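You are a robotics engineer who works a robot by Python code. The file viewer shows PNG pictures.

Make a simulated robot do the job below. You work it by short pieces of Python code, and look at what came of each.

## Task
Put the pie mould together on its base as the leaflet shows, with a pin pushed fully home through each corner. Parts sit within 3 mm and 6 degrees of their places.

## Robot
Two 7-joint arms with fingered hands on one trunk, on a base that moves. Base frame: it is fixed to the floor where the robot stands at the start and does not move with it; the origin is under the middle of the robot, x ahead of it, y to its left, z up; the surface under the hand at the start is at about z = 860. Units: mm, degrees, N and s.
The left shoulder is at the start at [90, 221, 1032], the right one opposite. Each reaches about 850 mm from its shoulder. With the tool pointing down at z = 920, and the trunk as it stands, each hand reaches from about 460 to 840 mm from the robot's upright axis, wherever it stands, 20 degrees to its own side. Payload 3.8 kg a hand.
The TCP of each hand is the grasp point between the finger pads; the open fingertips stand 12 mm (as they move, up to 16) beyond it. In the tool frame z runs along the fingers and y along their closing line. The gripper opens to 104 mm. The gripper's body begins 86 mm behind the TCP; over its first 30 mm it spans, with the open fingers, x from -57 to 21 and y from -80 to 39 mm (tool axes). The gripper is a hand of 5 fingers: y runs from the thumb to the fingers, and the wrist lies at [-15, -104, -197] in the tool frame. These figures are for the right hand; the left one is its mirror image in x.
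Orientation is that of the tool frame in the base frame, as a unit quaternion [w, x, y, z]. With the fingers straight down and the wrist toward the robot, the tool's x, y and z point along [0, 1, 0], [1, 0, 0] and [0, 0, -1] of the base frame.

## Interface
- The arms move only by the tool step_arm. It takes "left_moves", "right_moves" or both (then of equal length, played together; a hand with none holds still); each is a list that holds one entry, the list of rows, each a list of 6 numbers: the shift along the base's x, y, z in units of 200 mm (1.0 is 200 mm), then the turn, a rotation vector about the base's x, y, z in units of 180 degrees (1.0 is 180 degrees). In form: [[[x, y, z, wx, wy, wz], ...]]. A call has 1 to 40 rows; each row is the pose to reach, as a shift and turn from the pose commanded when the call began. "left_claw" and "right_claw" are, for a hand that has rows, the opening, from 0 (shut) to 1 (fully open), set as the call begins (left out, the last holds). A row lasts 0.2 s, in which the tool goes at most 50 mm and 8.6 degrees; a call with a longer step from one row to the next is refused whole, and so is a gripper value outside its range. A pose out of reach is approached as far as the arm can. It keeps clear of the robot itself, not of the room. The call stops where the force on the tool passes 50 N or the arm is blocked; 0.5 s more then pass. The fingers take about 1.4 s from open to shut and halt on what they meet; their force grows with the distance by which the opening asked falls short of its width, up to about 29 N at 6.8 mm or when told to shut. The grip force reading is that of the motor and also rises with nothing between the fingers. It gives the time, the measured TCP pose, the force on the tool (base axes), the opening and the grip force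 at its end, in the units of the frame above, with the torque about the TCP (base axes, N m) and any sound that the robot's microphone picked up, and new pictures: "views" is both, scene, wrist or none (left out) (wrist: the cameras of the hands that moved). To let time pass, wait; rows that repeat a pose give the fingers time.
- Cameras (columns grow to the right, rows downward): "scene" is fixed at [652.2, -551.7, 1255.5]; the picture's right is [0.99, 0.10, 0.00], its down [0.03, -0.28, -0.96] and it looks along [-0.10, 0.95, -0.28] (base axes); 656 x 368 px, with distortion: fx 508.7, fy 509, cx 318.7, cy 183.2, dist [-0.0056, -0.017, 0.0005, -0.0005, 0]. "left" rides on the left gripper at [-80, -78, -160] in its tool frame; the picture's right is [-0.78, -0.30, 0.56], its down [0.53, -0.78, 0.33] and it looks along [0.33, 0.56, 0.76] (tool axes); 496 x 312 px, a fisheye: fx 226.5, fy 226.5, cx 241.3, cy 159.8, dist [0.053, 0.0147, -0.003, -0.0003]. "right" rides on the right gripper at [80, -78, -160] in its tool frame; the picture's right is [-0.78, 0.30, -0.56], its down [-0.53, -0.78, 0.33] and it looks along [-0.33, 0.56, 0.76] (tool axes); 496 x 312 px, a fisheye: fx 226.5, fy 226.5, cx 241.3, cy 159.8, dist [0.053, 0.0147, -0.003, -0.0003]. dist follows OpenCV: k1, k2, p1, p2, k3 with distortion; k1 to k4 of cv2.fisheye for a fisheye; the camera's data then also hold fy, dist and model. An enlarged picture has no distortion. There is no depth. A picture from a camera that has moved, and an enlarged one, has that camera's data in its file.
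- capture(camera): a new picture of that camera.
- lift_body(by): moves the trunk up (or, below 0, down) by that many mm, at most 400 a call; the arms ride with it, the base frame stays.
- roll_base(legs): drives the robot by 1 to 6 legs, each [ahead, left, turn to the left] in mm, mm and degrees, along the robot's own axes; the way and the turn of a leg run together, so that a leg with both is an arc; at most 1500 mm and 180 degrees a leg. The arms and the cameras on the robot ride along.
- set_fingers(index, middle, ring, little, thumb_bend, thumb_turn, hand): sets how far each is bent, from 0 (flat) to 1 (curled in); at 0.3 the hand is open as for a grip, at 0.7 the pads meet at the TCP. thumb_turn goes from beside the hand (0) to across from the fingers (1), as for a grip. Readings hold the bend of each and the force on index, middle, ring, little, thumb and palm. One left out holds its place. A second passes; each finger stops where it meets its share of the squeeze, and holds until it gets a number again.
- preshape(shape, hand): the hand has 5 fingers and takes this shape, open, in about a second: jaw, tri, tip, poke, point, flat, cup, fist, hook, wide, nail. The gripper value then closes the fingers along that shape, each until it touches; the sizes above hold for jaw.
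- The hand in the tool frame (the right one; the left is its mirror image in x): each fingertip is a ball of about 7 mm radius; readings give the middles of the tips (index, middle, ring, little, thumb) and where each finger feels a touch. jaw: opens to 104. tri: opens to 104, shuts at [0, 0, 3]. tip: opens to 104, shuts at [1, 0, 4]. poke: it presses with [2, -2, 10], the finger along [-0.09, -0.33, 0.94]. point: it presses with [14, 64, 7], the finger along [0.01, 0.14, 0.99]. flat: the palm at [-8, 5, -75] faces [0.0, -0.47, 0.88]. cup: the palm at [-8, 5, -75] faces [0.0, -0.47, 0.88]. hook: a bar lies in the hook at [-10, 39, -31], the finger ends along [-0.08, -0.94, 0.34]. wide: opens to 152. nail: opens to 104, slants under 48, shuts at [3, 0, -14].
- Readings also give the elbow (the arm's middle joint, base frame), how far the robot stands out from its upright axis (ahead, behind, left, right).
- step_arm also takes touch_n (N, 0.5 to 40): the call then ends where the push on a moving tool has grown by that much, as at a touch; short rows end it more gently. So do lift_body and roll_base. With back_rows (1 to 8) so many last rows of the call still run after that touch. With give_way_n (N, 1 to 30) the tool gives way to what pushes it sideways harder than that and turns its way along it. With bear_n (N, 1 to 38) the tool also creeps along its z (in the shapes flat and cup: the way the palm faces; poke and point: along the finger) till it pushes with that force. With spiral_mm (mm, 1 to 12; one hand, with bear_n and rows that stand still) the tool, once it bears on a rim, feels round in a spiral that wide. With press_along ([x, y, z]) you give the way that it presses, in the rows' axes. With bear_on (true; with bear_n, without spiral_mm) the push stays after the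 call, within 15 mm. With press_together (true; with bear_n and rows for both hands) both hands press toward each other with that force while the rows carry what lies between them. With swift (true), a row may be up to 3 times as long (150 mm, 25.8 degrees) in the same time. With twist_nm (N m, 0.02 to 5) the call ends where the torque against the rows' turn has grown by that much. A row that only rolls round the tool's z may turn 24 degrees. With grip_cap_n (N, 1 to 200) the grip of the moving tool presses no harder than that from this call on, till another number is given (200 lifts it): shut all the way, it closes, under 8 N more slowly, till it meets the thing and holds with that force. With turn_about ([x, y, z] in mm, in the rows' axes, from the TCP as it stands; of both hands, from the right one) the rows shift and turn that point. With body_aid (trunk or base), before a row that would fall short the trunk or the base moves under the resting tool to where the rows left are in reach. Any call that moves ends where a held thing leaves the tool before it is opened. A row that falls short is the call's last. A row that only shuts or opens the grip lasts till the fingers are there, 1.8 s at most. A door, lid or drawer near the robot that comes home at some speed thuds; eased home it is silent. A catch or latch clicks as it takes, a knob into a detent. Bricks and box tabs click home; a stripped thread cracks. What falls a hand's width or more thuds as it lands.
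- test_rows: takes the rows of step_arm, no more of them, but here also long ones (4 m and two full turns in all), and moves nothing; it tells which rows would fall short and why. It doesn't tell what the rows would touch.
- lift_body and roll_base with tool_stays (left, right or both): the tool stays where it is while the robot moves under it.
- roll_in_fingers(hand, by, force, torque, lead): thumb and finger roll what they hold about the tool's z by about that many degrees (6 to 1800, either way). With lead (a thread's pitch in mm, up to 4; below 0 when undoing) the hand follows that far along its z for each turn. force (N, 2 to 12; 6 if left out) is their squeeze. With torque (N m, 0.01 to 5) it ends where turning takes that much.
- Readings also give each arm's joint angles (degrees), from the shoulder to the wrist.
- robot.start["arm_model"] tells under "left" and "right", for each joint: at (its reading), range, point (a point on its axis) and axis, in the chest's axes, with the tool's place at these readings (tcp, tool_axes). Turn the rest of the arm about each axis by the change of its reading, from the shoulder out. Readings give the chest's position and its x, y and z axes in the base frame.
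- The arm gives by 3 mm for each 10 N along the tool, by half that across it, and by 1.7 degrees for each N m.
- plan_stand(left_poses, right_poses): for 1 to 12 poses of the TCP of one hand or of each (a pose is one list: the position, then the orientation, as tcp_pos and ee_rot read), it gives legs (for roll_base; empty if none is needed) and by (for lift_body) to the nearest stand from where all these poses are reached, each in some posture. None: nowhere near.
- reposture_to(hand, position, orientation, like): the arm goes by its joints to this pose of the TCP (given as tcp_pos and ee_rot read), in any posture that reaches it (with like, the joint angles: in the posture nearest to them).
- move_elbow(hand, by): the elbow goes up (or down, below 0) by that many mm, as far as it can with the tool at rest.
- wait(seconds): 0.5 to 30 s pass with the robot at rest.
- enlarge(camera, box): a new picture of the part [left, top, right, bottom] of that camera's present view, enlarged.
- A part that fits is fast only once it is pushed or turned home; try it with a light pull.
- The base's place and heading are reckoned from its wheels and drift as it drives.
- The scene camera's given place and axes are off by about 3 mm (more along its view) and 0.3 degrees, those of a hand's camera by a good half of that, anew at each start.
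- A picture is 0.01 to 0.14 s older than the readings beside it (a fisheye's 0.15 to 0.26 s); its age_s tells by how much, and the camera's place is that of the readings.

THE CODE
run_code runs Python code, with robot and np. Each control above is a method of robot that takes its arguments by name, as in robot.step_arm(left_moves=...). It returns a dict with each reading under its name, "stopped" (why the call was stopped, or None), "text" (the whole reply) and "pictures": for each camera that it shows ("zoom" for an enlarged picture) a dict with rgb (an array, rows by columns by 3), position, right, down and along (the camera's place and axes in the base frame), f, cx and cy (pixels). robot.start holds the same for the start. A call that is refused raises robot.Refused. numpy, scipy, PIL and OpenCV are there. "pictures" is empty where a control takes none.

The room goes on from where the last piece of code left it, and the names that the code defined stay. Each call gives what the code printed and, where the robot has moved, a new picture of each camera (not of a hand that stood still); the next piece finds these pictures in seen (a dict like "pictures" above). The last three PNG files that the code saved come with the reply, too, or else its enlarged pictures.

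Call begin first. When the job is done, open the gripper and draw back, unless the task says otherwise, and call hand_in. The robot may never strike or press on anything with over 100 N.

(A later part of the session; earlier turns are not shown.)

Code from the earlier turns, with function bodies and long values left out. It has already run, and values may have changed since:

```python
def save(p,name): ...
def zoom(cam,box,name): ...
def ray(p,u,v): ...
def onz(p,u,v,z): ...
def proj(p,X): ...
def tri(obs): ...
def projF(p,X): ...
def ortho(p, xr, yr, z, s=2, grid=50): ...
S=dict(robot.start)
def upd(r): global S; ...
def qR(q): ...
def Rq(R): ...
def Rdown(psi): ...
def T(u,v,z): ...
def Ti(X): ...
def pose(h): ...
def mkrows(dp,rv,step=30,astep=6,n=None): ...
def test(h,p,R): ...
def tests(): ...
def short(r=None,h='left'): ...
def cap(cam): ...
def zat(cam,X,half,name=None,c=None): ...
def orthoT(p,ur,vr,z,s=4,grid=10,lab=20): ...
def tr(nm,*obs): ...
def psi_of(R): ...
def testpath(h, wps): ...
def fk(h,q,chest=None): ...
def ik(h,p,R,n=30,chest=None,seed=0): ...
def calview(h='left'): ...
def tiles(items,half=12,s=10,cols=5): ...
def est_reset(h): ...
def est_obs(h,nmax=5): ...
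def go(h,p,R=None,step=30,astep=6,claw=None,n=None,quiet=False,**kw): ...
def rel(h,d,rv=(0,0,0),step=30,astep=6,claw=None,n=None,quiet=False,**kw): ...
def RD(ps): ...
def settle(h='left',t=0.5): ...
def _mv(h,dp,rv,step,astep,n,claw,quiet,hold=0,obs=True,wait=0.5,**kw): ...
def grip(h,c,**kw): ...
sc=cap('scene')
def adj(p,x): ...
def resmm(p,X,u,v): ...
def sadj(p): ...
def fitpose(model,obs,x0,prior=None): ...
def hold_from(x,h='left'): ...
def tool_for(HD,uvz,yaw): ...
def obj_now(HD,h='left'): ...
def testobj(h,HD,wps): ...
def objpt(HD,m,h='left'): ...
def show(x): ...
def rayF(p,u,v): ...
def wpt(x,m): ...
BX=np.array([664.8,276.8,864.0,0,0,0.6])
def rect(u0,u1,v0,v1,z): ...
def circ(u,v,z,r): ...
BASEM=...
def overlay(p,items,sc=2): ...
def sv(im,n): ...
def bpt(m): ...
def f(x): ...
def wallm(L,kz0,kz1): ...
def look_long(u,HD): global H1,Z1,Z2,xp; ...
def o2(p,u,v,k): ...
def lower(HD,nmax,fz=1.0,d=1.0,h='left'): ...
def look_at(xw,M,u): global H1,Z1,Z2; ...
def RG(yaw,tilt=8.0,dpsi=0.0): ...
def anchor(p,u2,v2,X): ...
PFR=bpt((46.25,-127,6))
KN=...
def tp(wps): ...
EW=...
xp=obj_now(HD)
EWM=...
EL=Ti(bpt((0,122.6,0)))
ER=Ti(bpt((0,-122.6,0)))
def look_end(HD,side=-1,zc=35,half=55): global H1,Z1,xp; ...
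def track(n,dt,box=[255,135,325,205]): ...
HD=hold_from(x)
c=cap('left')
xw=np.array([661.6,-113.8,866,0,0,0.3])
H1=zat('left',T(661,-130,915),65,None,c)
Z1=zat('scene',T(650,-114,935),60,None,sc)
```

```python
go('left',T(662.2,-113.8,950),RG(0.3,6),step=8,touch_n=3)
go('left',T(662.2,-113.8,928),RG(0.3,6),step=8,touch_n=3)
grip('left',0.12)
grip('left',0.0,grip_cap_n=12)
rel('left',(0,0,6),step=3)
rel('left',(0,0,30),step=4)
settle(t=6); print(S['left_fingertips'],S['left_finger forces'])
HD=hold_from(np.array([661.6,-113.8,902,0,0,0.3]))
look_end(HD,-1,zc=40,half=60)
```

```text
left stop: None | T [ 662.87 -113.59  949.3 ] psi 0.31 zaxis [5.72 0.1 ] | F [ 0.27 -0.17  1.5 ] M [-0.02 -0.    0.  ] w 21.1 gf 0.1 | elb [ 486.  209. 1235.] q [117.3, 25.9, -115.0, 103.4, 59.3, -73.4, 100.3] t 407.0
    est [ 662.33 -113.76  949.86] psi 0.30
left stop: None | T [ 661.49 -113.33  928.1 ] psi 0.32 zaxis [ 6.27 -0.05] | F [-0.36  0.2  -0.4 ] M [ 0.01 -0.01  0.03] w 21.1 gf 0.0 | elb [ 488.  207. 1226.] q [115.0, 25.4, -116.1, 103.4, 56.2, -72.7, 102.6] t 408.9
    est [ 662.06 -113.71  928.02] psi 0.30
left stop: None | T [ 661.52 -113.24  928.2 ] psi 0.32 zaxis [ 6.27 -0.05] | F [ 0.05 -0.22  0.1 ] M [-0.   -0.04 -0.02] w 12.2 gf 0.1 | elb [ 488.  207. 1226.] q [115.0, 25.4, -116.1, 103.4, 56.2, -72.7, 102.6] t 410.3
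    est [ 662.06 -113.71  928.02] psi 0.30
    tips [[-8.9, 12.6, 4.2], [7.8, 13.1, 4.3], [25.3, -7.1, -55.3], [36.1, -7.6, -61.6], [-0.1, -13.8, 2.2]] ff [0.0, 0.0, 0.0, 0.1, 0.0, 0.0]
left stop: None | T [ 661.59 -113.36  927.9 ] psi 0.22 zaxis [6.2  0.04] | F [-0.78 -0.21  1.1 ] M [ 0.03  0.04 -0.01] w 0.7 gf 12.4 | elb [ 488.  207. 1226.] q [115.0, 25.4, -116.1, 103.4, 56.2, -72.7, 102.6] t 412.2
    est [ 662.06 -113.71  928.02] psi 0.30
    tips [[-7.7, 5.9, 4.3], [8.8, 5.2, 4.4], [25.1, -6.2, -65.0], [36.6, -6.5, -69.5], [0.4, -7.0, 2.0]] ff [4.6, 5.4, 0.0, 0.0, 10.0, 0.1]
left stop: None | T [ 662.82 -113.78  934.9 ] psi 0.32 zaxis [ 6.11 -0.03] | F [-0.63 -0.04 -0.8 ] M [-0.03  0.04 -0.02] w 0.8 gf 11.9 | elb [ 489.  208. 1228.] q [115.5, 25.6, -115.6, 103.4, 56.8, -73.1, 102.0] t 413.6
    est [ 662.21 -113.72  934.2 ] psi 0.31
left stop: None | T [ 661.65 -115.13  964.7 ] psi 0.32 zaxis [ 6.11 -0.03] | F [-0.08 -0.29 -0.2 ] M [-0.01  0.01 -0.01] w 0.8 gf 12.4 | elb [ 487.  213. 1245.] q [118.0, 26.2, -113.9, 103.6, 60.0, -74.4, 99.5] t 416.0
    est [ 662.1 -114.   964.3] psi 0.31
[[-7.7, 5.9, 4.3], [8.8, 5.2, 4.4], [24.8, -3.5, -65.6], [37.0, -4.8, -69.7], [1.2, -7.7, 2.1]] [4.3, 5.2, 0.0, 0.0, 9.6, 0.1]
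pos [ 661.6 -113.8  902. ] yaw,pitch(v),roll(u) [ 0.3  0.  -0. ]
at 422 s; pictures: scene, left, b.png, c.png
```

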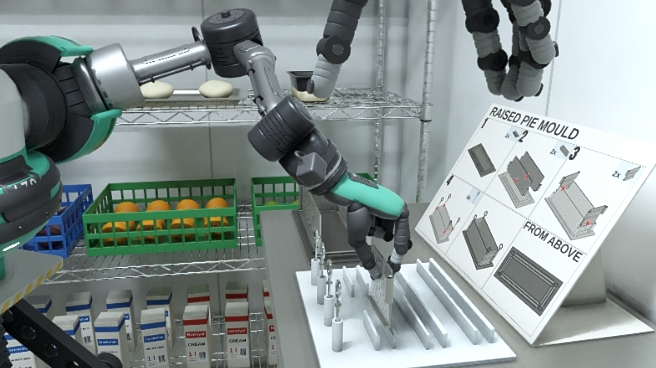

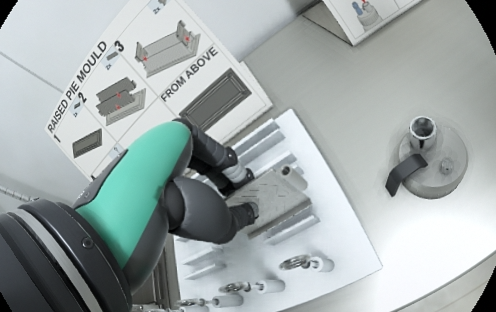

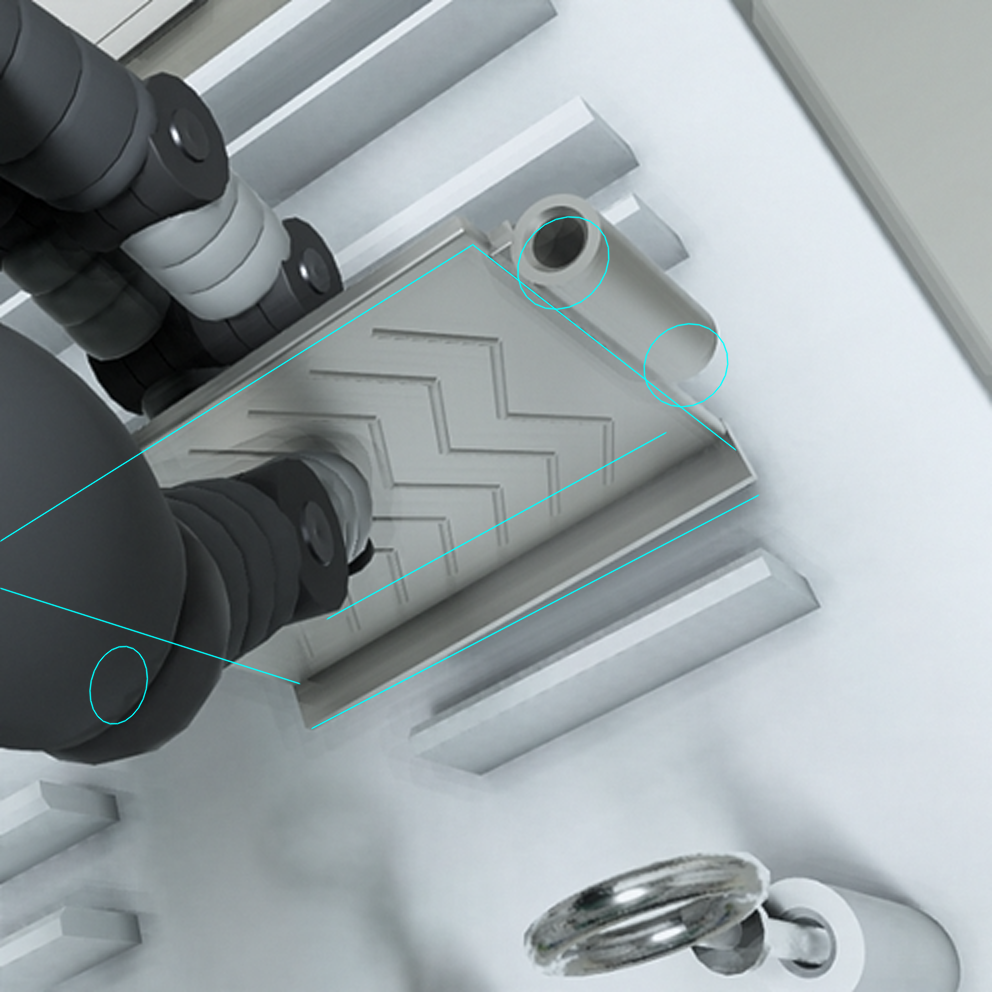

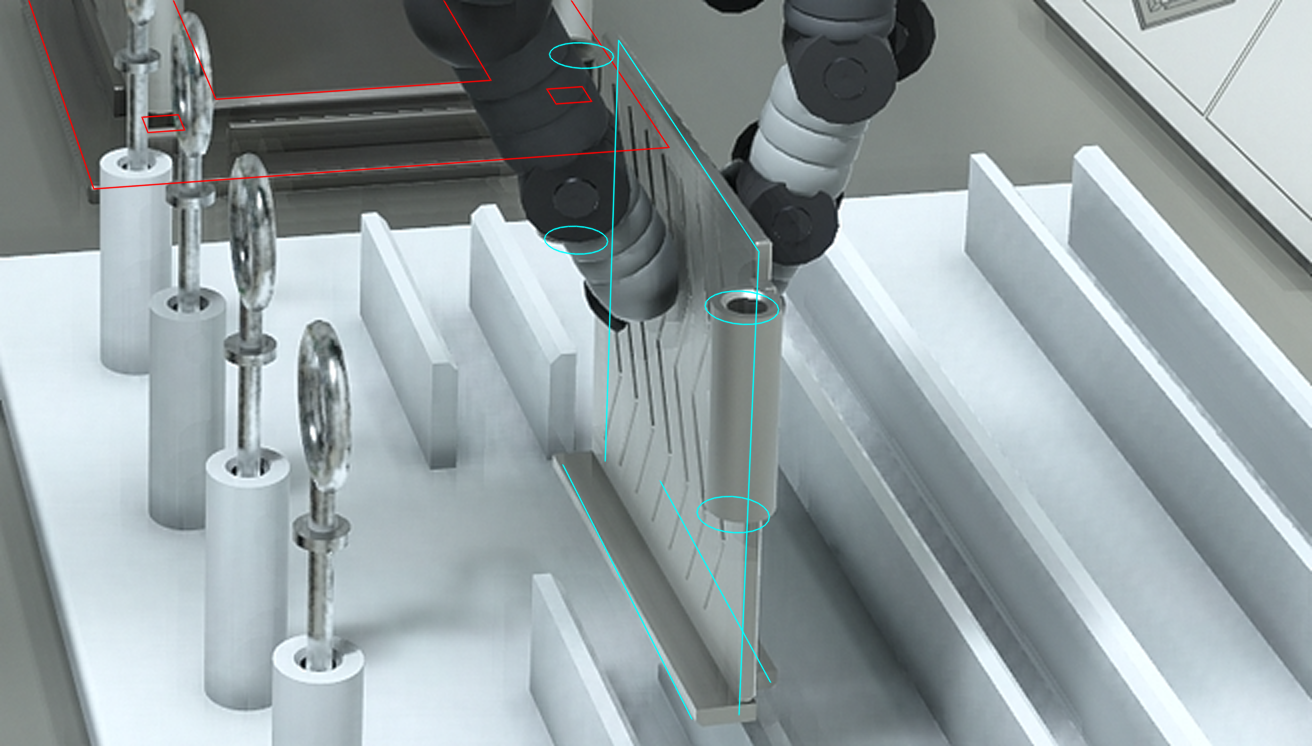

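```python
x=fitpose(EW,[o2(H1,461,224,'tR'),o2(H1,558,238,'kR'),o2(H1,755,480,'foR'),o2(H1,306,726,'foL'),o2(Z1,763,243,'tR'),o2(Z1,611,34,'tL'),o2(Z1,746,304,'kR'),o2(Z1,695,711,'foR'),o2(Z1,552,457,'foL')],xp); show(x)
HD=hold_from(x)
go('left',*tool_for(HD,(665,-110,975),0),step=10)
go('left',*tool_for(HD,(680,110,975),0),step=15)
go('left',*tool_for(HD,(668,130,972),90.6),step=12,astep=5)
go('left',*tool_for(HD,ER+[0,-5,85],90.6),step=6)
look_end(HD,-1,zc=25,half=62)
```

```text
pose [ 661.47 -114.29  903.87    0.22   -0.1     1.84] res [[0.8, 0.5], [0.1, 0.7], [0.0, 0.5], [0.6, 0.9], [0.4, -0.1], [0.2, -0.5], [0.6, -0.7], [0.6, -0.0], [0.8, -0.1]]
pos [ 661.47 -114.29  903.87] yaw,pitch(v),roll(u) [ 1.84 -0.09  0.22]
left stop: None | T [ 665.31 -108.95 1034.7 ] psi -1.24 zaxis [ 6.09 -0.27] | F [ 0.19 -0.05 -1.  ] M [-0.   -0.01  0.  ] w 0.5 gf 11.8 | elb [ 472.  230. 1268.] q [123.4, 29.1, -108.9, 103.0, 66.9, -76.9, 90.7] t 424.6
    est [ 665.66 -109.39 1035.28] psi -1.46
left stop: None | T [ 681.72  110.64 1035.2 ] psi -1.49 zaxis [ 5.93 -0.26] | F [ 0.12 -0.34  0.  ] M [0.   0.01 0.  ] w 0.5 gf 11.6 | elb [ 379.  405. 1218.] q [129.0, 70.1, -114.3, 120.1, 62.8, -70.3, 67.9] t 428.7
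    est [ 680.94  110.52 1035.38] psi -1.51
left stop: None | T [ 667.79  131.07 1032.2 ] psi 88.74 zaxis [0.35 5.84] | F [-0.13 -0.48 -0.5 ] M [-0.01  0.03  0.  ] w 0.5 gf 11.8 | elb [ 457.  265. 1277.] q [130.4, 35.8, -125.0, 90.7, 92.7, -112.8, 144.8] t 433.4
    est [ 667.55  130.81 1032.38] psi 89.02
left stop: None | T [ 664.81  149.92 1009.3 ] psi 89.31 zaxis [0.3  5.73] | F [-0.63 -0.46 -0.6 ] M [-0.01  0.04 -0.02] w 0.1 gf 12.1 | elb [ 455.  283. 1269.] q [129.2, 39.0, -126.3, 93.5, 90.5, -111.0, 146.0] t 435.5
    est [ 665.43  149.94 1009.4 ] psi 89.13
pos [665.93 149.15 948.98] yaw,pitch(v),roll(u) [90.64  0.   -0.05]
at 435 s; pictures: scene, left, b.png, c.png
```

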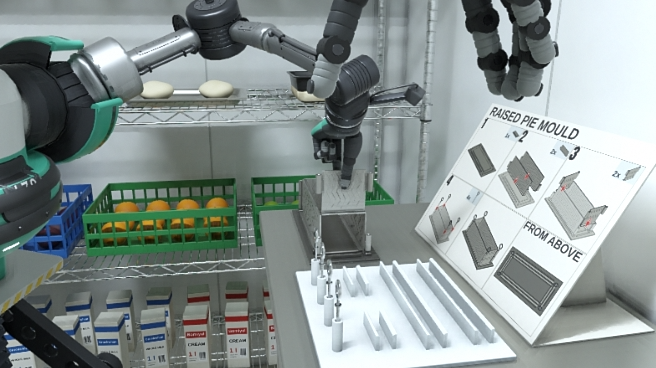

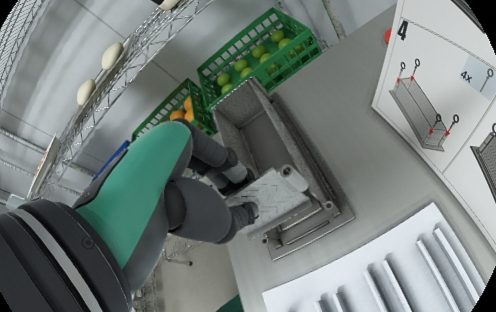

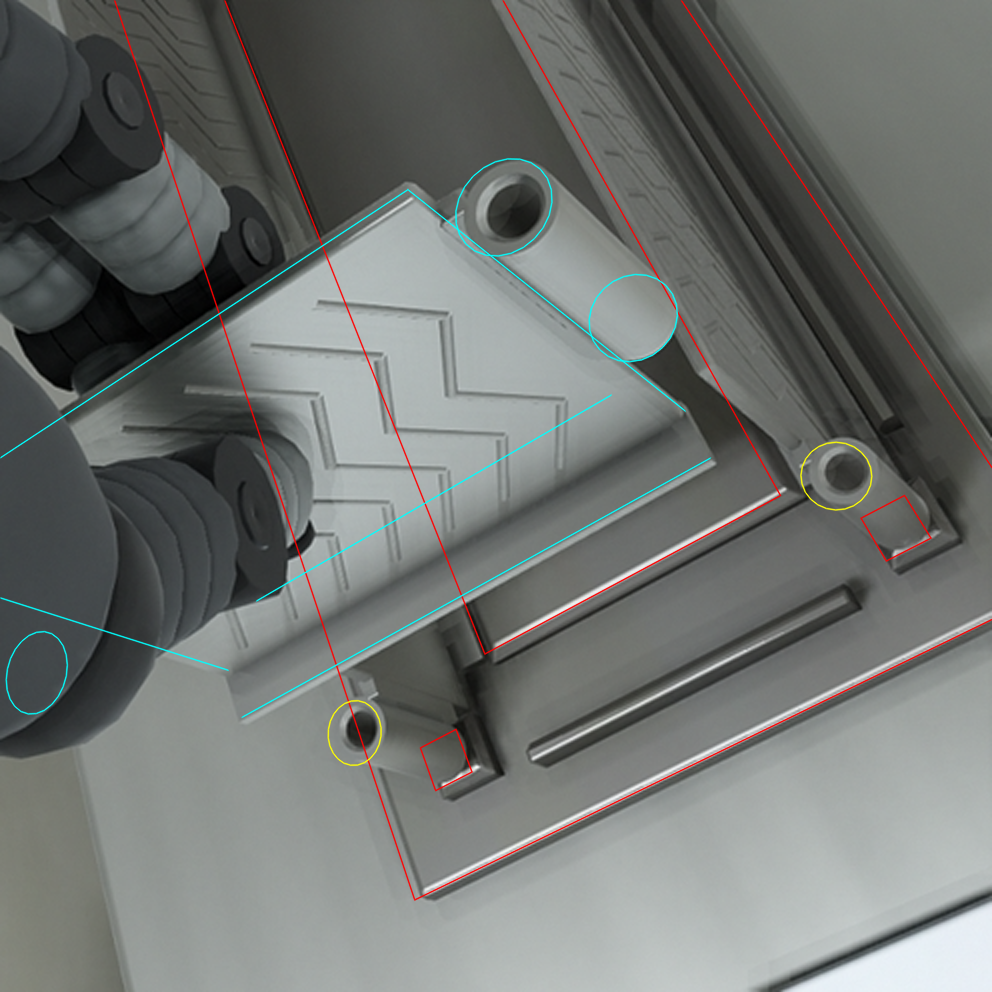

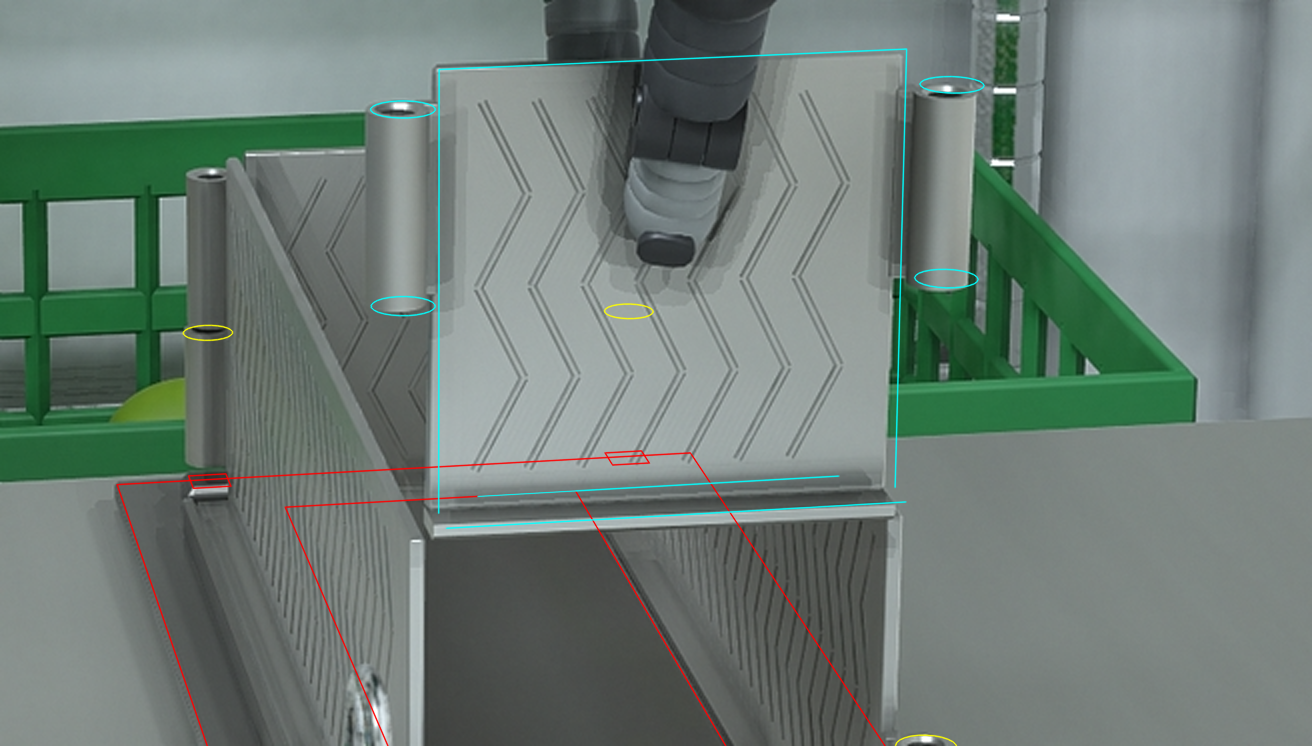

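```python
Ha=anchor(H1,902,525,PFR)
x=fitpose(EW,[o2(Z1,435,67,'tL'),o2(Z1,903,54,'tR'),o2(Z1,397,108,'kL'),o2(Z1,946,88,'kR'),o2(Z1,434,527,'foL'),o2(Z1,895,504,'foR'),o2(Ha,411,188,'tR'),o2(Ha,509,207,'kR'),o2(Ha,713,460,'foR'),o2(Ha,241,718,'foL')],xp); show(x)
print('lower FR',Ti(onz(Ha,843/2,470/2,904))-KN['FR'],'NR',Ti(onz(Ha,359/2,730/2,904))-KN['NR'])
HD=hold_from(x)
go('left',*tool_for(HD,ER+[0,-4,83],90.6),step=3,astep=1,wait=0)
go('left',*tool_for(HD,ER+[0,-2.5,44],90.6),step=4,touch_n=2)
look_end(HD,-1,zc=25,half=62)
```

```text
anchor shift [-1.19  0.08  0.15]
pose [664.34 149.22 948.72   0.33   0.62  90.63] res [[-0.2, 0.1], [-0.3, -0.3], [0.1, -0.1], [0.0, 0.1], [0.4, 0.0], [0.2, 0.2], [0.3, 0.1], [0.0, -0.1], [-0.4, 0.1], [-0.2, -0.0]]
pos [664.34 149.22 948.72] yaw,pitch(v),roll(u) [90.64  0.6  -0.18]
lower FR [0.24 0.16 0.2 ] NR [-0.06 -0.1   0.2 ]
left stop: None | T [ 666.37  150.34 1007.9 ] psi 89.46 zaxis [0.83 6.24] | F [ 0.05 -0.22 -1.2 ] M [-0.02 -0.    0.02] w 0.1 gf 12.2 | elb [ 455.  283. 1269.] q [129.1, 38.9, -126.6, 93.6, 89.9, -110.8, 146.4] t 436.0
    est [ 666.5   150.66 1007.74] psi 89.22
left stop: None | T [668.01 151.88 968.2 ] psi 89.35 zaxis [0.85 6.35] | F [ 0.42  1.23 -0.3 ] M [-0.   -0.05 -0.01] w 0.0 gf 12.4 | elb [ 460.  278. 1255.] q [125.0, 38.5, -128.2, 93.7, 88.3, -106.9, 148.9] t 439.1
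    est [666.83 152.17 968.6 ] psi 89.20
pos [666.36 151.69 907.9 ] yaw,pitch(v),roll(u) [90.64  0.01  0.05]
at 439 s; pictures: scene, left, b.png, c.png
```

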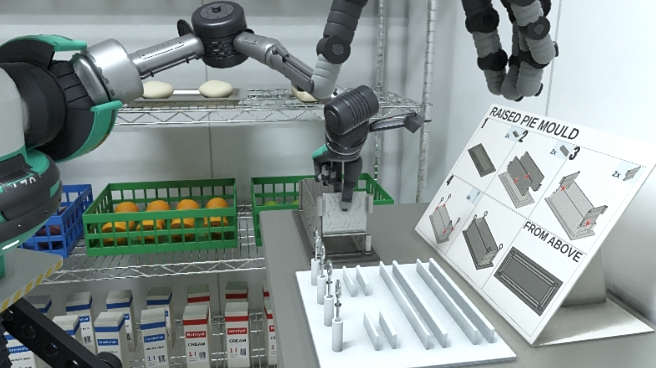

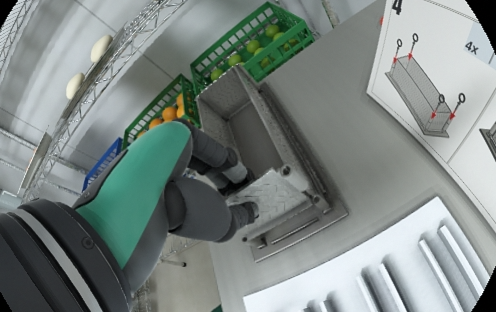

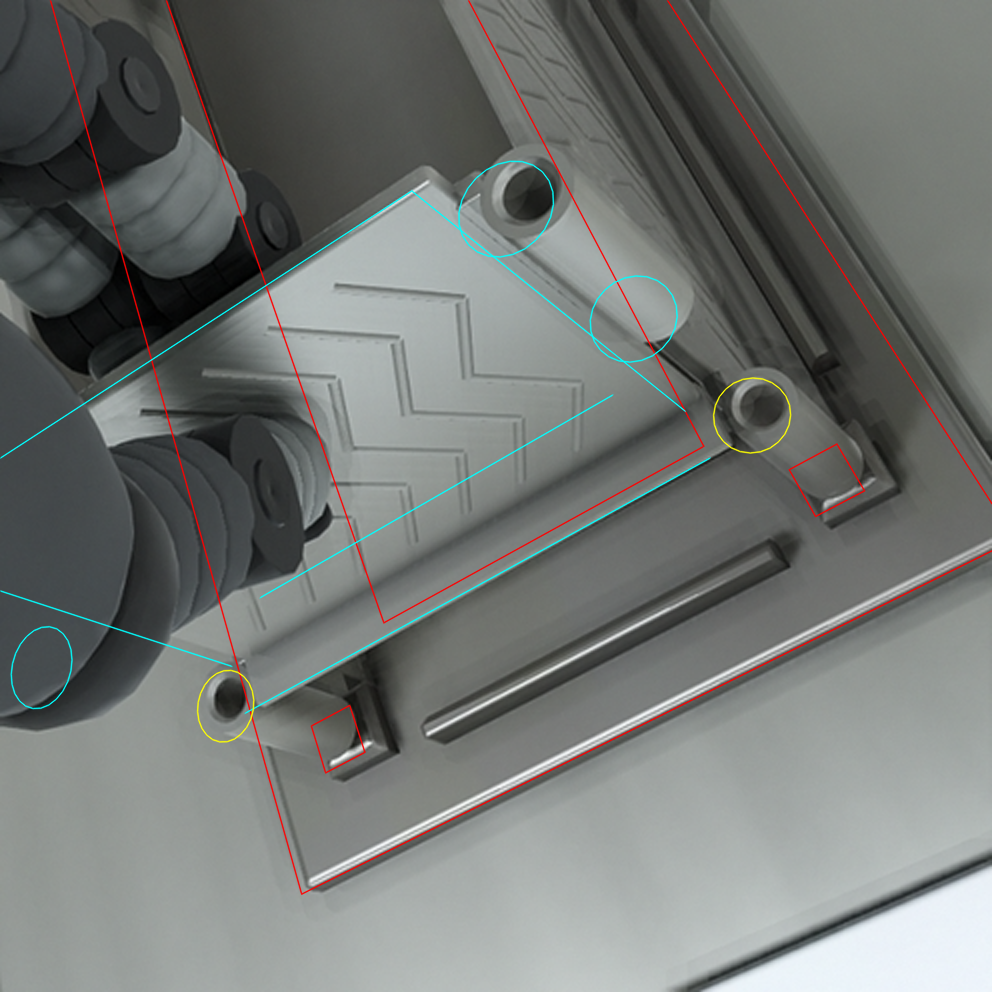

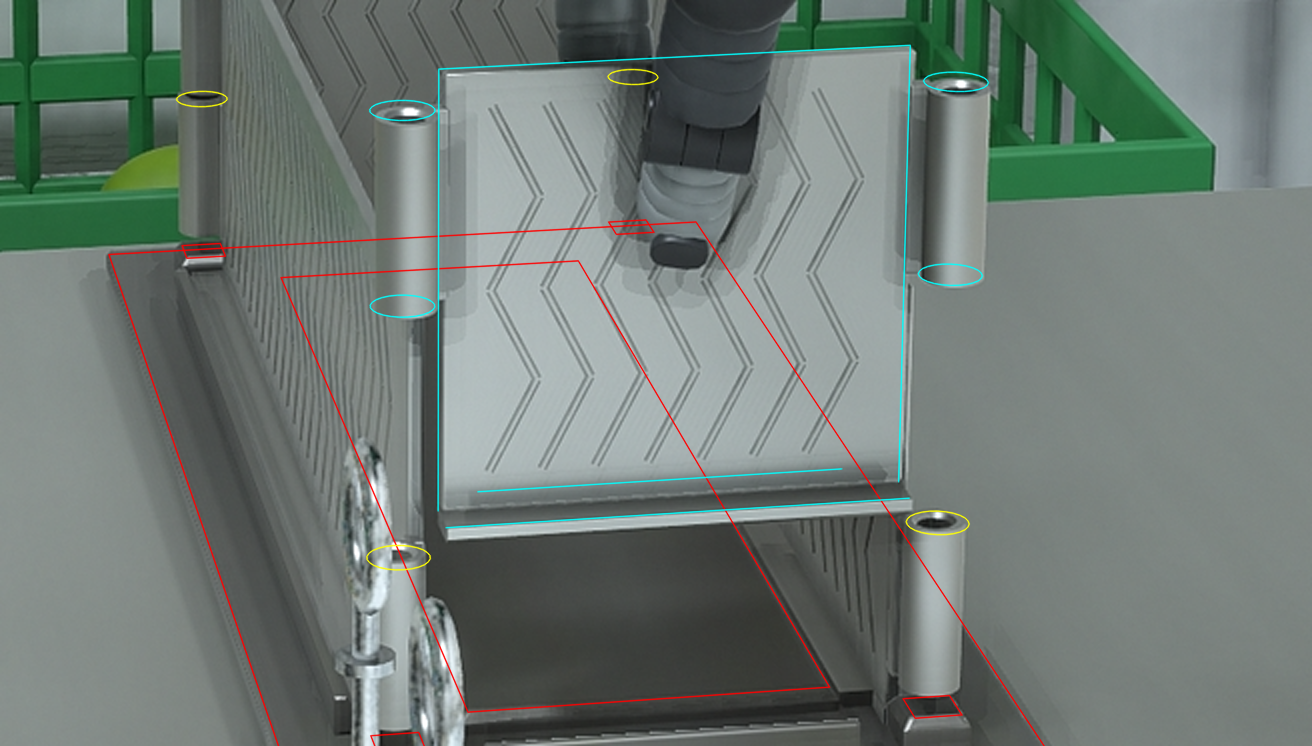

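```python
Ha=anchor(H1,*( (proj(H1,PFR)[0]+.25)*2+[9,-6]),PFR)
x=fitpose(EW,[o2(Z1,446,73,'tL'),o2(Z1,914,47,'tR'),o2(Z1,406,112,'kL'),o2(Z1,958,84,'kR'),o2(Z1,447,529,'foL'),o2(Z1,910,500,'foR'),o2(Ha,429,172,'tR'),o2(Ha,525,190,'kR'),o2(Ha,731,447,'foR'),o2(Ha,255,710,'foL')],xp); show(x)
print('lower FR',Ti(onz(Ha,761/2,406/2,904))-KN['FR'],'NR',Ti(onz(Ha,228/2,697/2,904))-KN['NR'])
HD=hold_from(x)
go('left',*tool_for(HD,ER+[-0.3,-2,43],90.6),step=1,astep=0.5,wait=0,obs=False)
lower(HD,5,fz=0.8,d=2.0)
if Ti(S['left_force'])[2]<0.8:
    rel('left',(0,0,-22),step=3,touch_n=1.5)
look_end(HD,-1,zc=35,half=62)
```

```text
anchor shift [-1.64 -0.23  0.12]
pose [666.77 151.52 907.34  -0.08   0.58  91.27] res [[-0.4, -0.4], [-0.1, 0.1], [0.2, -0.1], [0.1, -0.0], [0.3, 0.2], [0.2, 0.1], [0.3, 0.1], [-0.0, -0.0], [-0.9, 0.2], [0.5, -0.1]]
pos [666.77 151.52 907.34] yaw,pitch(v),roll(u) [91.27  0.31 -0.42]
lower FR [0.18 0.05 0.2 ] NR [-0.58  0.58  0.2 ]
left stop: None | T [666.33 150.97 968.2 ] psi 88.58 zaxis [1.54 6.83] | F [ 0.19 -0.05 -1.4 ] M [-0.01  0.01 -0.01] w 0.0 gf 11.9 | elb [ 461.  281. 1255.] q [125.2, 38.7, -128.4, 94.9, 87.6, -106.8, 149.3] t 439.9
    est [665.5  152.41 968.26] psi 88.56
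0 [665.78 152.21 905.  ] [-0.05 -0.19 -0.7 ] [-0.02 -0.01  0.03] None
1 [665.78 152.21 903.  ] [-0.37 -0.22 -0.6 ] [-0.04  0.01 -0.01] None
2 [665.78 152.21 901.  ] [-1.09 -0.23 -0.3 ] [ 0.01 -0.02  0.03] None
3 [665.78 152.21 899.  ] [ 0.22 -0.37  1.  ] [ 0.03 -0.02  0.  ] None
pos [665.78 152.21 899.  ] yaw,pitch(v),roll(u) [90.6  0.  -0. ]
at 444 s; pictures: scene, left, b.png, c.png
```

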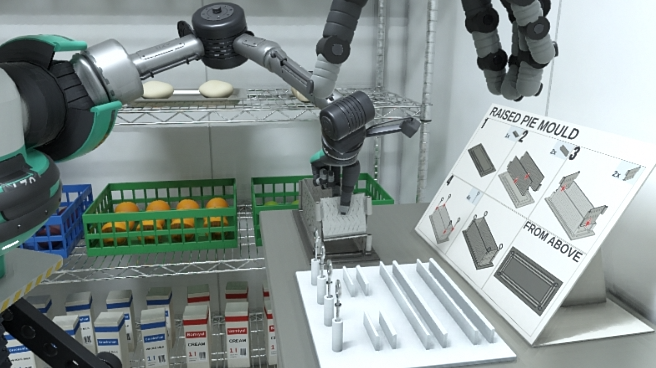

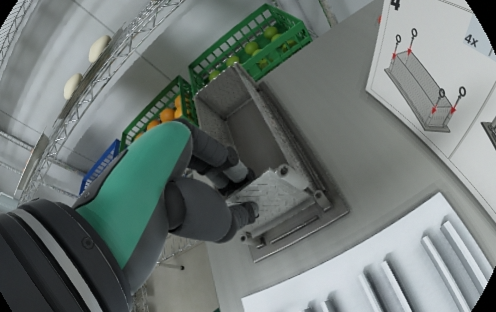

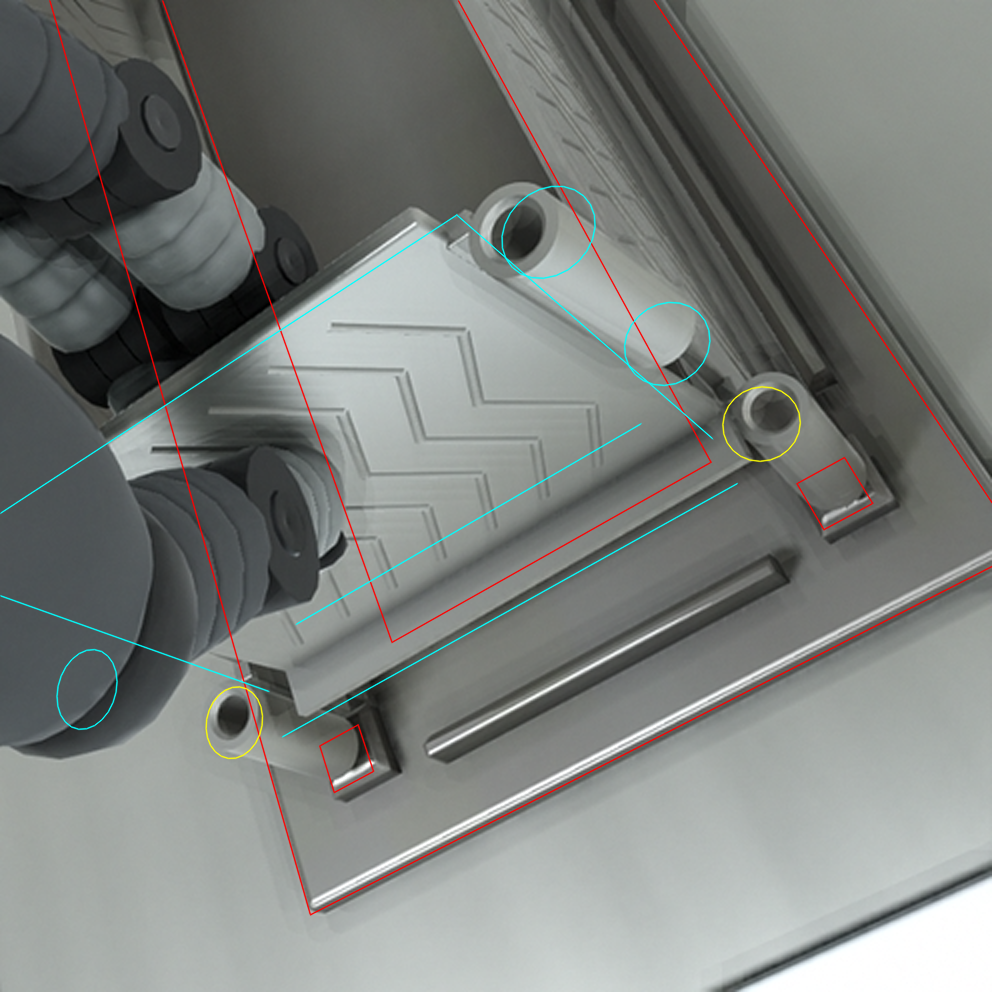

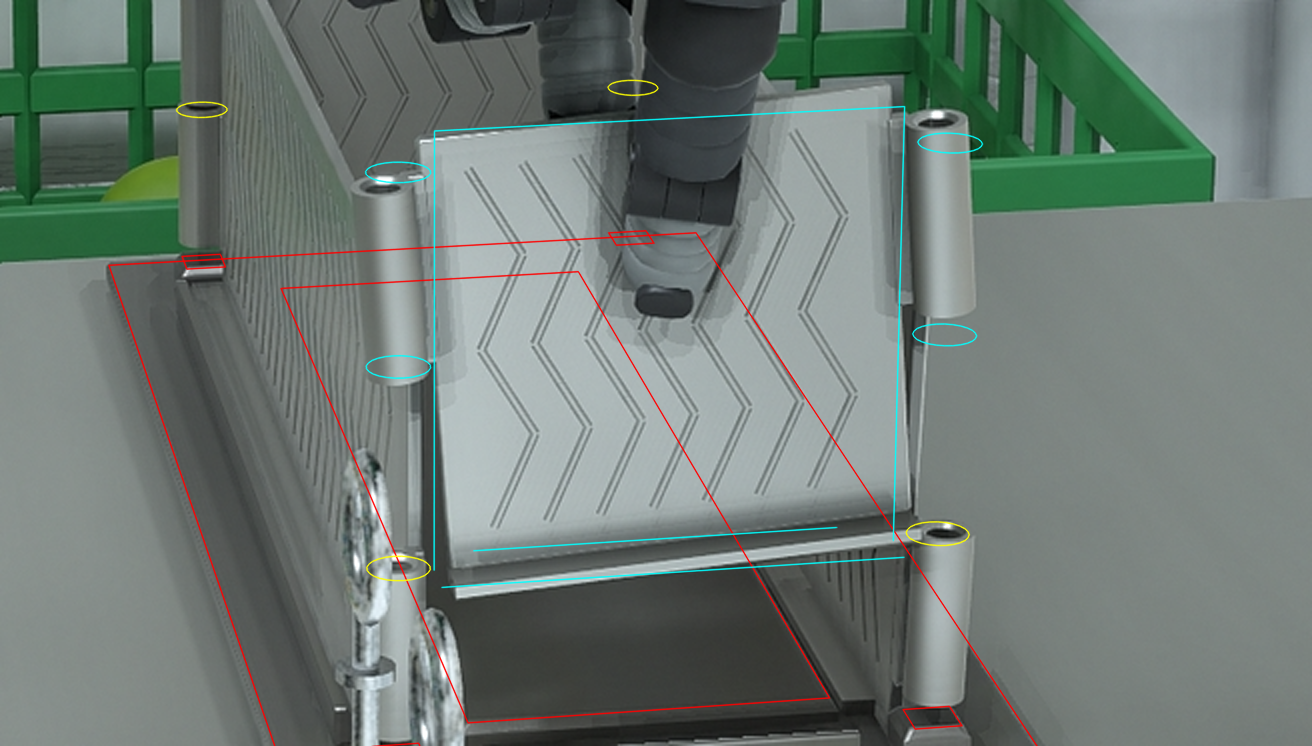

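```python
rel('left',(-0.7,0,9),step=2)
look_end(HD,-1,zc=25,half=62)
```

```text
left stop: None | T [664.62 152.76 968.5 ] psi 88.80 zaxis [1.39 6.73] | F [-0.07  0.12 -0.9 ] M [ 0.03  0.   -0.03] w 0.0 gf 11.5 | elb [ 460.  282. 1254.] q [125.3, 39.0, -128.1, 95.2, 87.4, -107.2, 149.3] t 446.0
    est [664.77 152.48 969.11] psi 88.61
pos [665.07 152.31 907.85] yaw,pitch(v),roll(u) [90.65 -0.02  0.03]
at 446 s; pictures: scene, left, b.png, c.png
```

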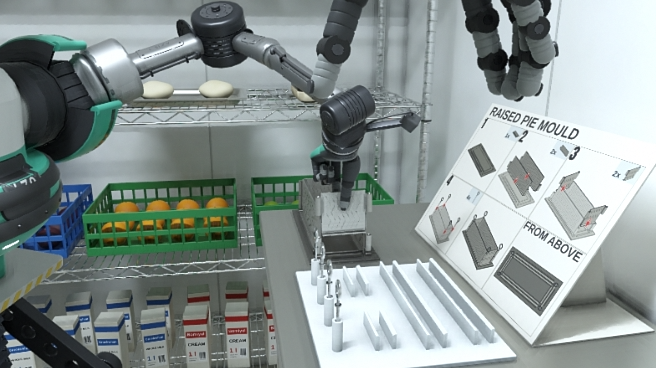

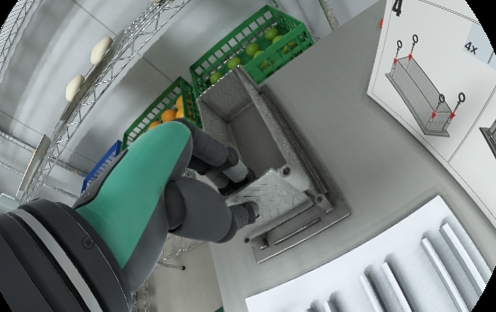

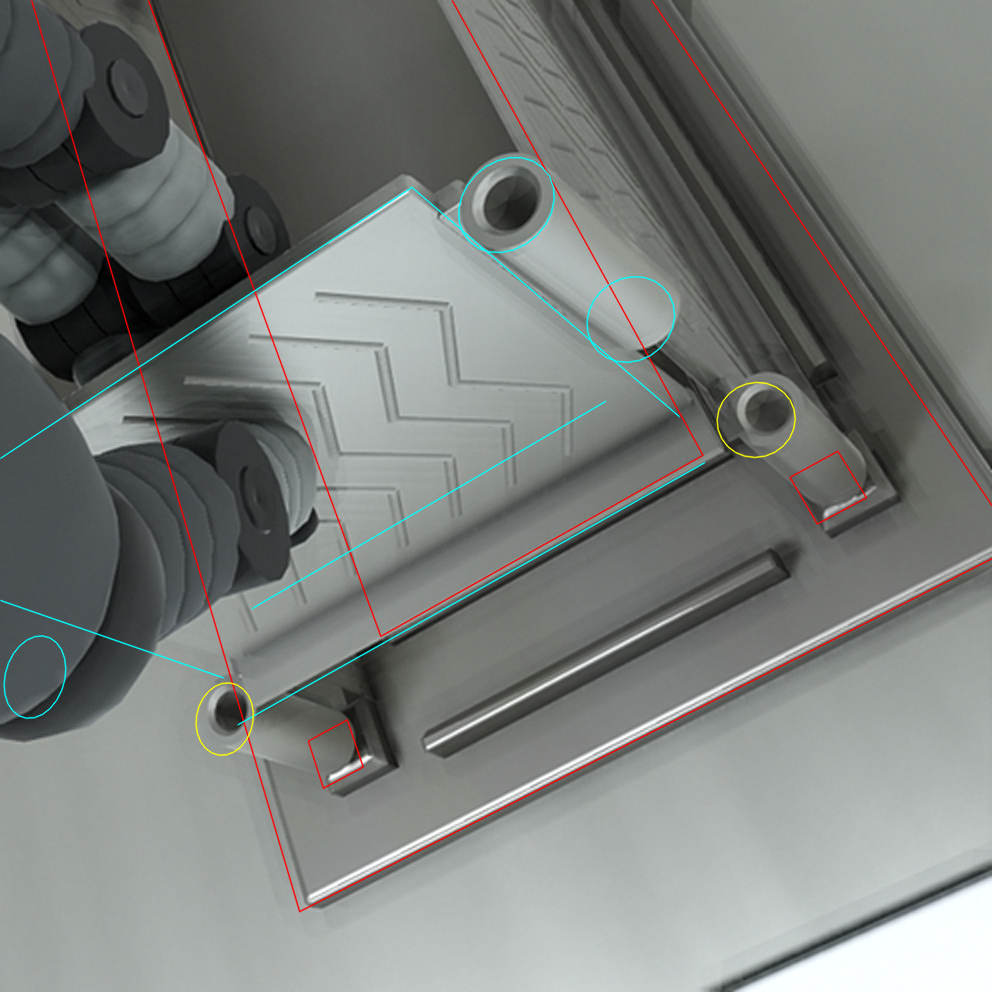

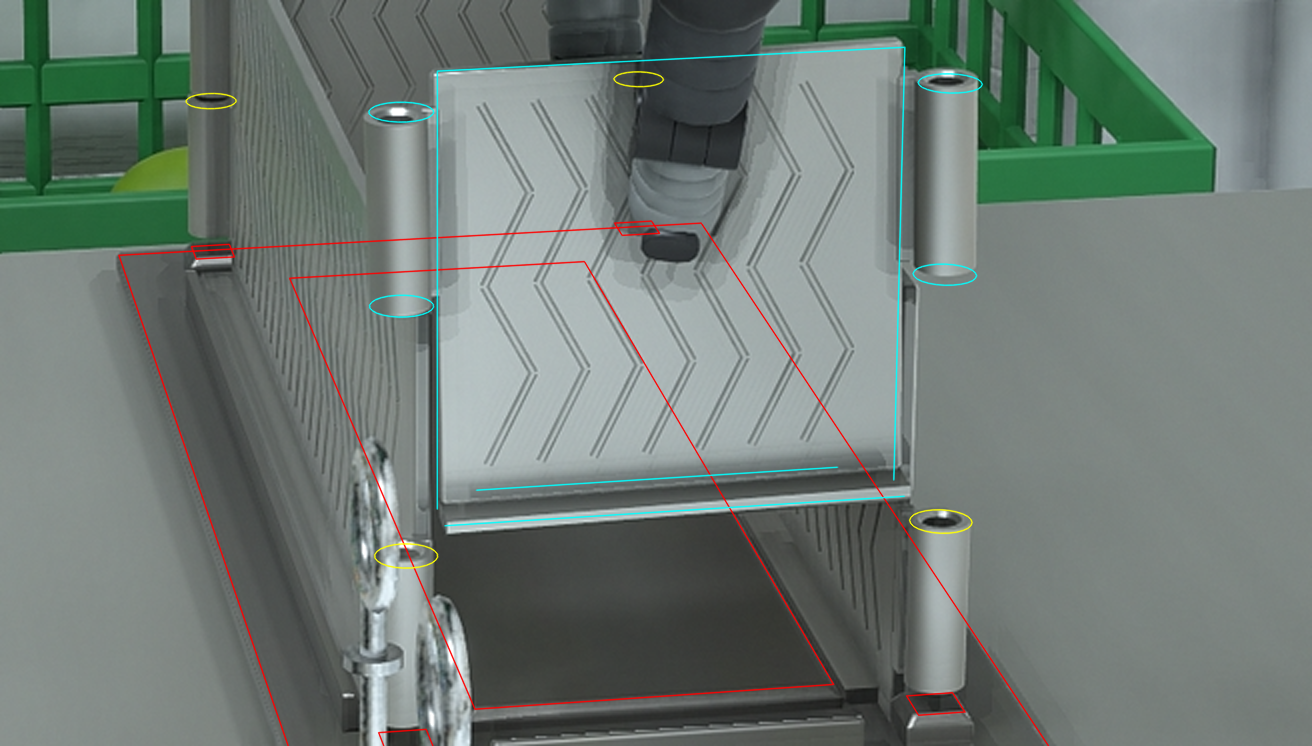

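```python
Ha=anchor(H1,*( (proj(H1,PFR)[0]+.25)*2+[8,-6]),PFR)
x=fitpose(EW,[o2(Z1,434,73,'tL'),o2(Z1,899,38,'tR'),o2(Z1,398,115,'kL'),o2(Z1,946,80,'kR'),o2(Z1,447,523,'foL'),o2(Z1,909,488,'foR'),o2(Ha,407,181,'tR'),o2(Ha,507,201,'kR'),o2(Ha,722,447,'foR'),o2(Ha,253,707,'foL')],xp); show(x)
HD=hold_from(x)
go('left',*tool_for(HD,ER+[-0.5,-2.5,42],90.6),step=1,astep=0.5,obs=False)
look_end(HD,-1,zc=15,half=45)
```

```text
anchor shift [-1.49 -0.26  0.06]
pose [666.36 153.07 908.26  -0.68  -1.67  89.61] res [[-0.4, 0.1], [0.3, 0.4], [-0.4, 0.0], [0.2, -0.7], [0.4, 0.4], [0.3, -0.0], [0.6, 0.1], [0.0, -0.2], [-0.7, 0.2], [-0.4, -0.0]]
pos [666.36 153.07 908.26] yaw,pitch(v),roll(u) [89.63 -1.5   0.62]
left stop: None | T [664.97 151.32 966.1 ] psi 89.53 zaxis [-0.05  5.78] | F [ 0.05  0.61 -0.8 ] M [-0.01  0.   -0.01] w 0.0 gf 12.2 | elb [ 460.  280. 1255.] q [124.4, 38.8, -127.4, 93.4, 88.7, -107.3, 148.4] t 447.6
    est [665.58 151.79 966.87] psi 89.42
pos [665.58 151.71 906.  ] yaw,pitch(v),roll(u) [90.6  0.  -0. ]
at 448 s; pictures: scene, b.png, c.png
```

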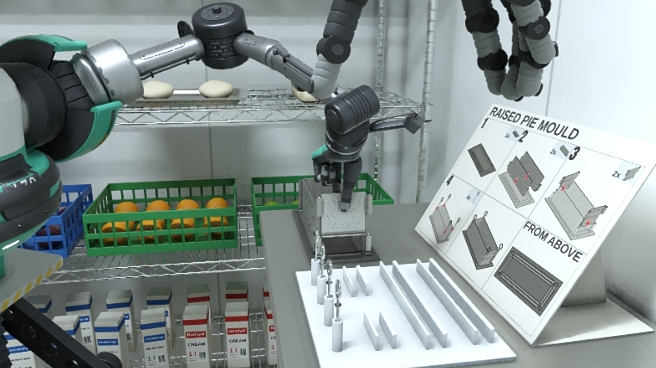

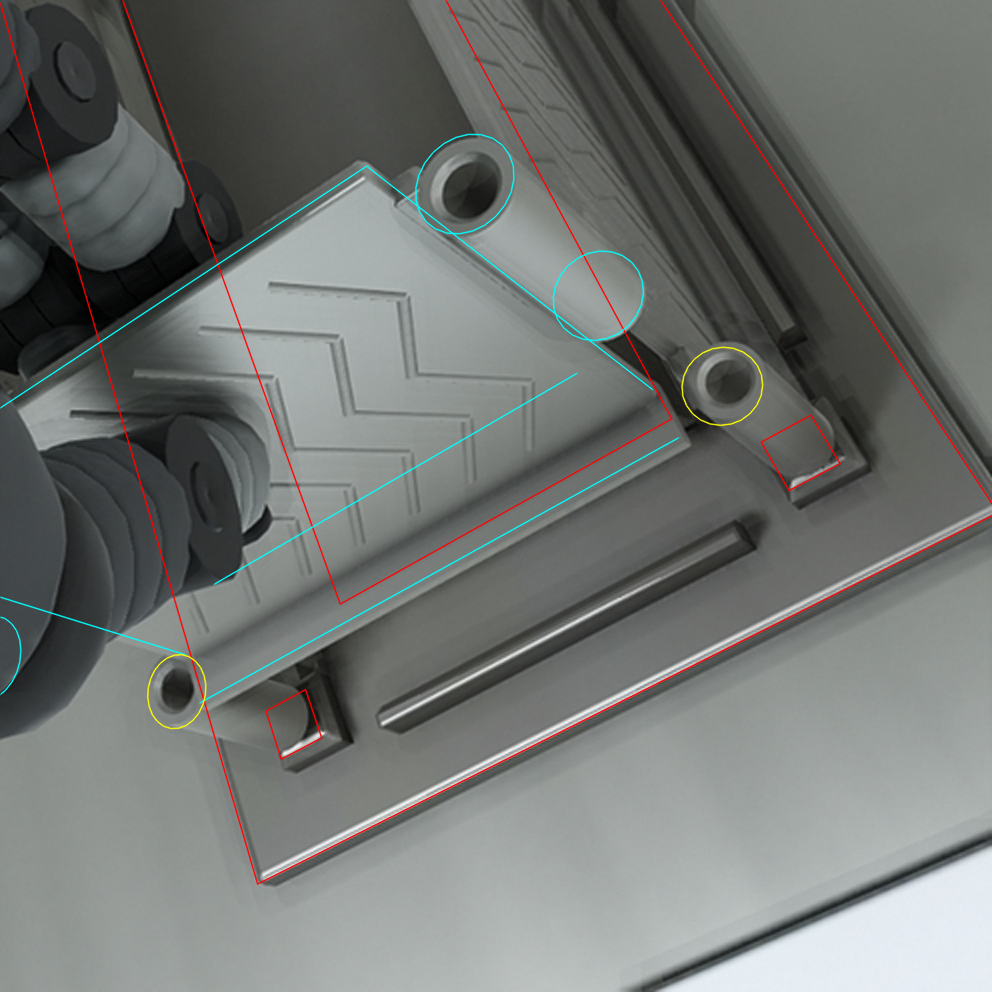

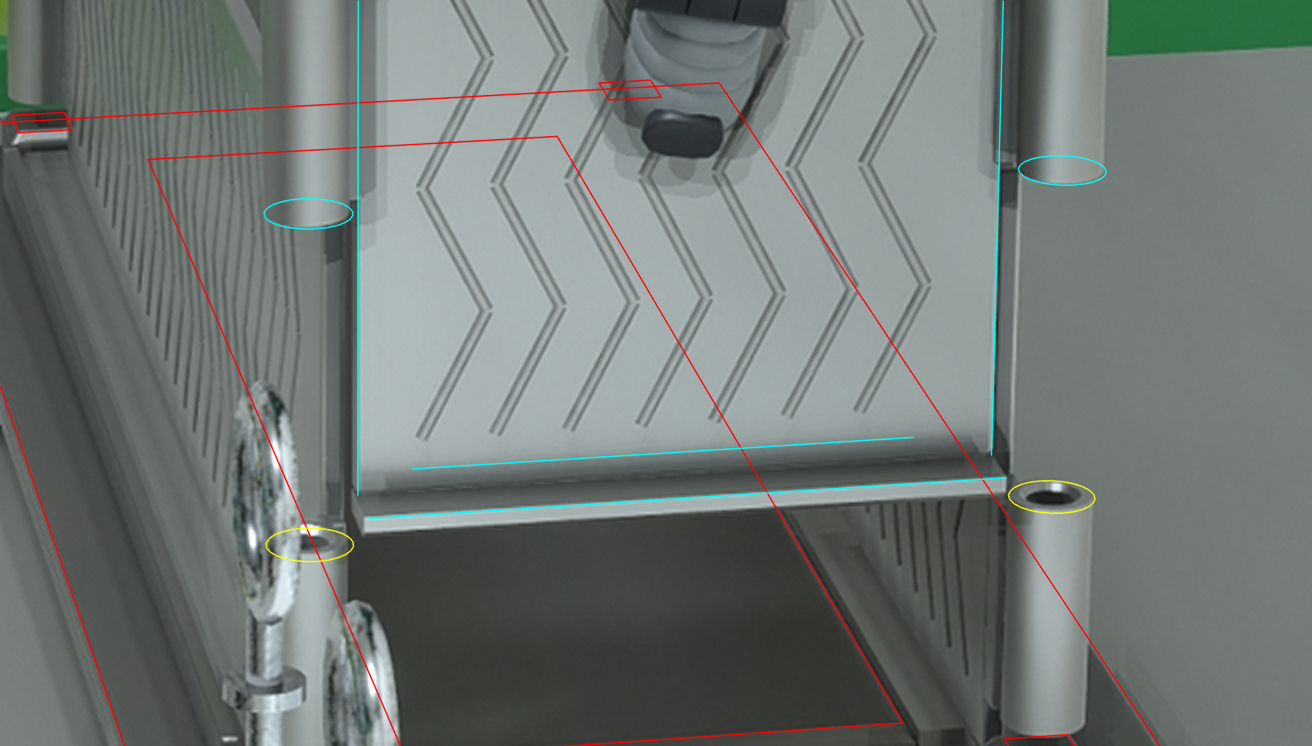

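```python
rel('left',(0.1,0,-2),n=1,obs=False,quiet=True)
lower(HD,4,fz=0.6,d=1.5)
if Ti(S['left_force'])[2]<0.6:
    rel('left',(0,0,-22),step=3,touch_n=1.5)
look_end(HD,-1,zc=35,half=55)
```

```text
0 [665.68 151.71 902.5 ] [-0.46  0.63 -0.3 ] [ 0.01 -0.    0.  ] None
1 [665.68 151.71 901.  ] [-0.06 -1.02 -0.2 ] [ 0.01  0.04 -0.01] None
2 [665.68 151.71 899.5 ] [ 0.38 -0.51  0.1 ] [-0.01 -0.01 -0.01] None
3 [665.68 151.71 898.  ] [-0.01 -0.82 -1.  ] [ 0.01 -0.   -0.02] None
left stop: None | T [665.48 151.3  937.  ] psi 89.53 zaxis [-0.05  5.78] | F [-0.02  0.73 -0.1 ] M [-0.02 -0.04 -0.02] w 0.0 gf 12.6 | elb [ 466.  276. 1246.] q [122.6, 38.0, -129.6, 93.3, 88.3, -103.9, 150.1] t 455.6
    est [665.64 151.69 936.9 ] psi 89.45
pos [665.69 151.57 876.03] yaw,pitch(v),roll(u) [90.62 -0.05 -0.04]
at 456 s; pictures: scene, left, b.png, c.png
```

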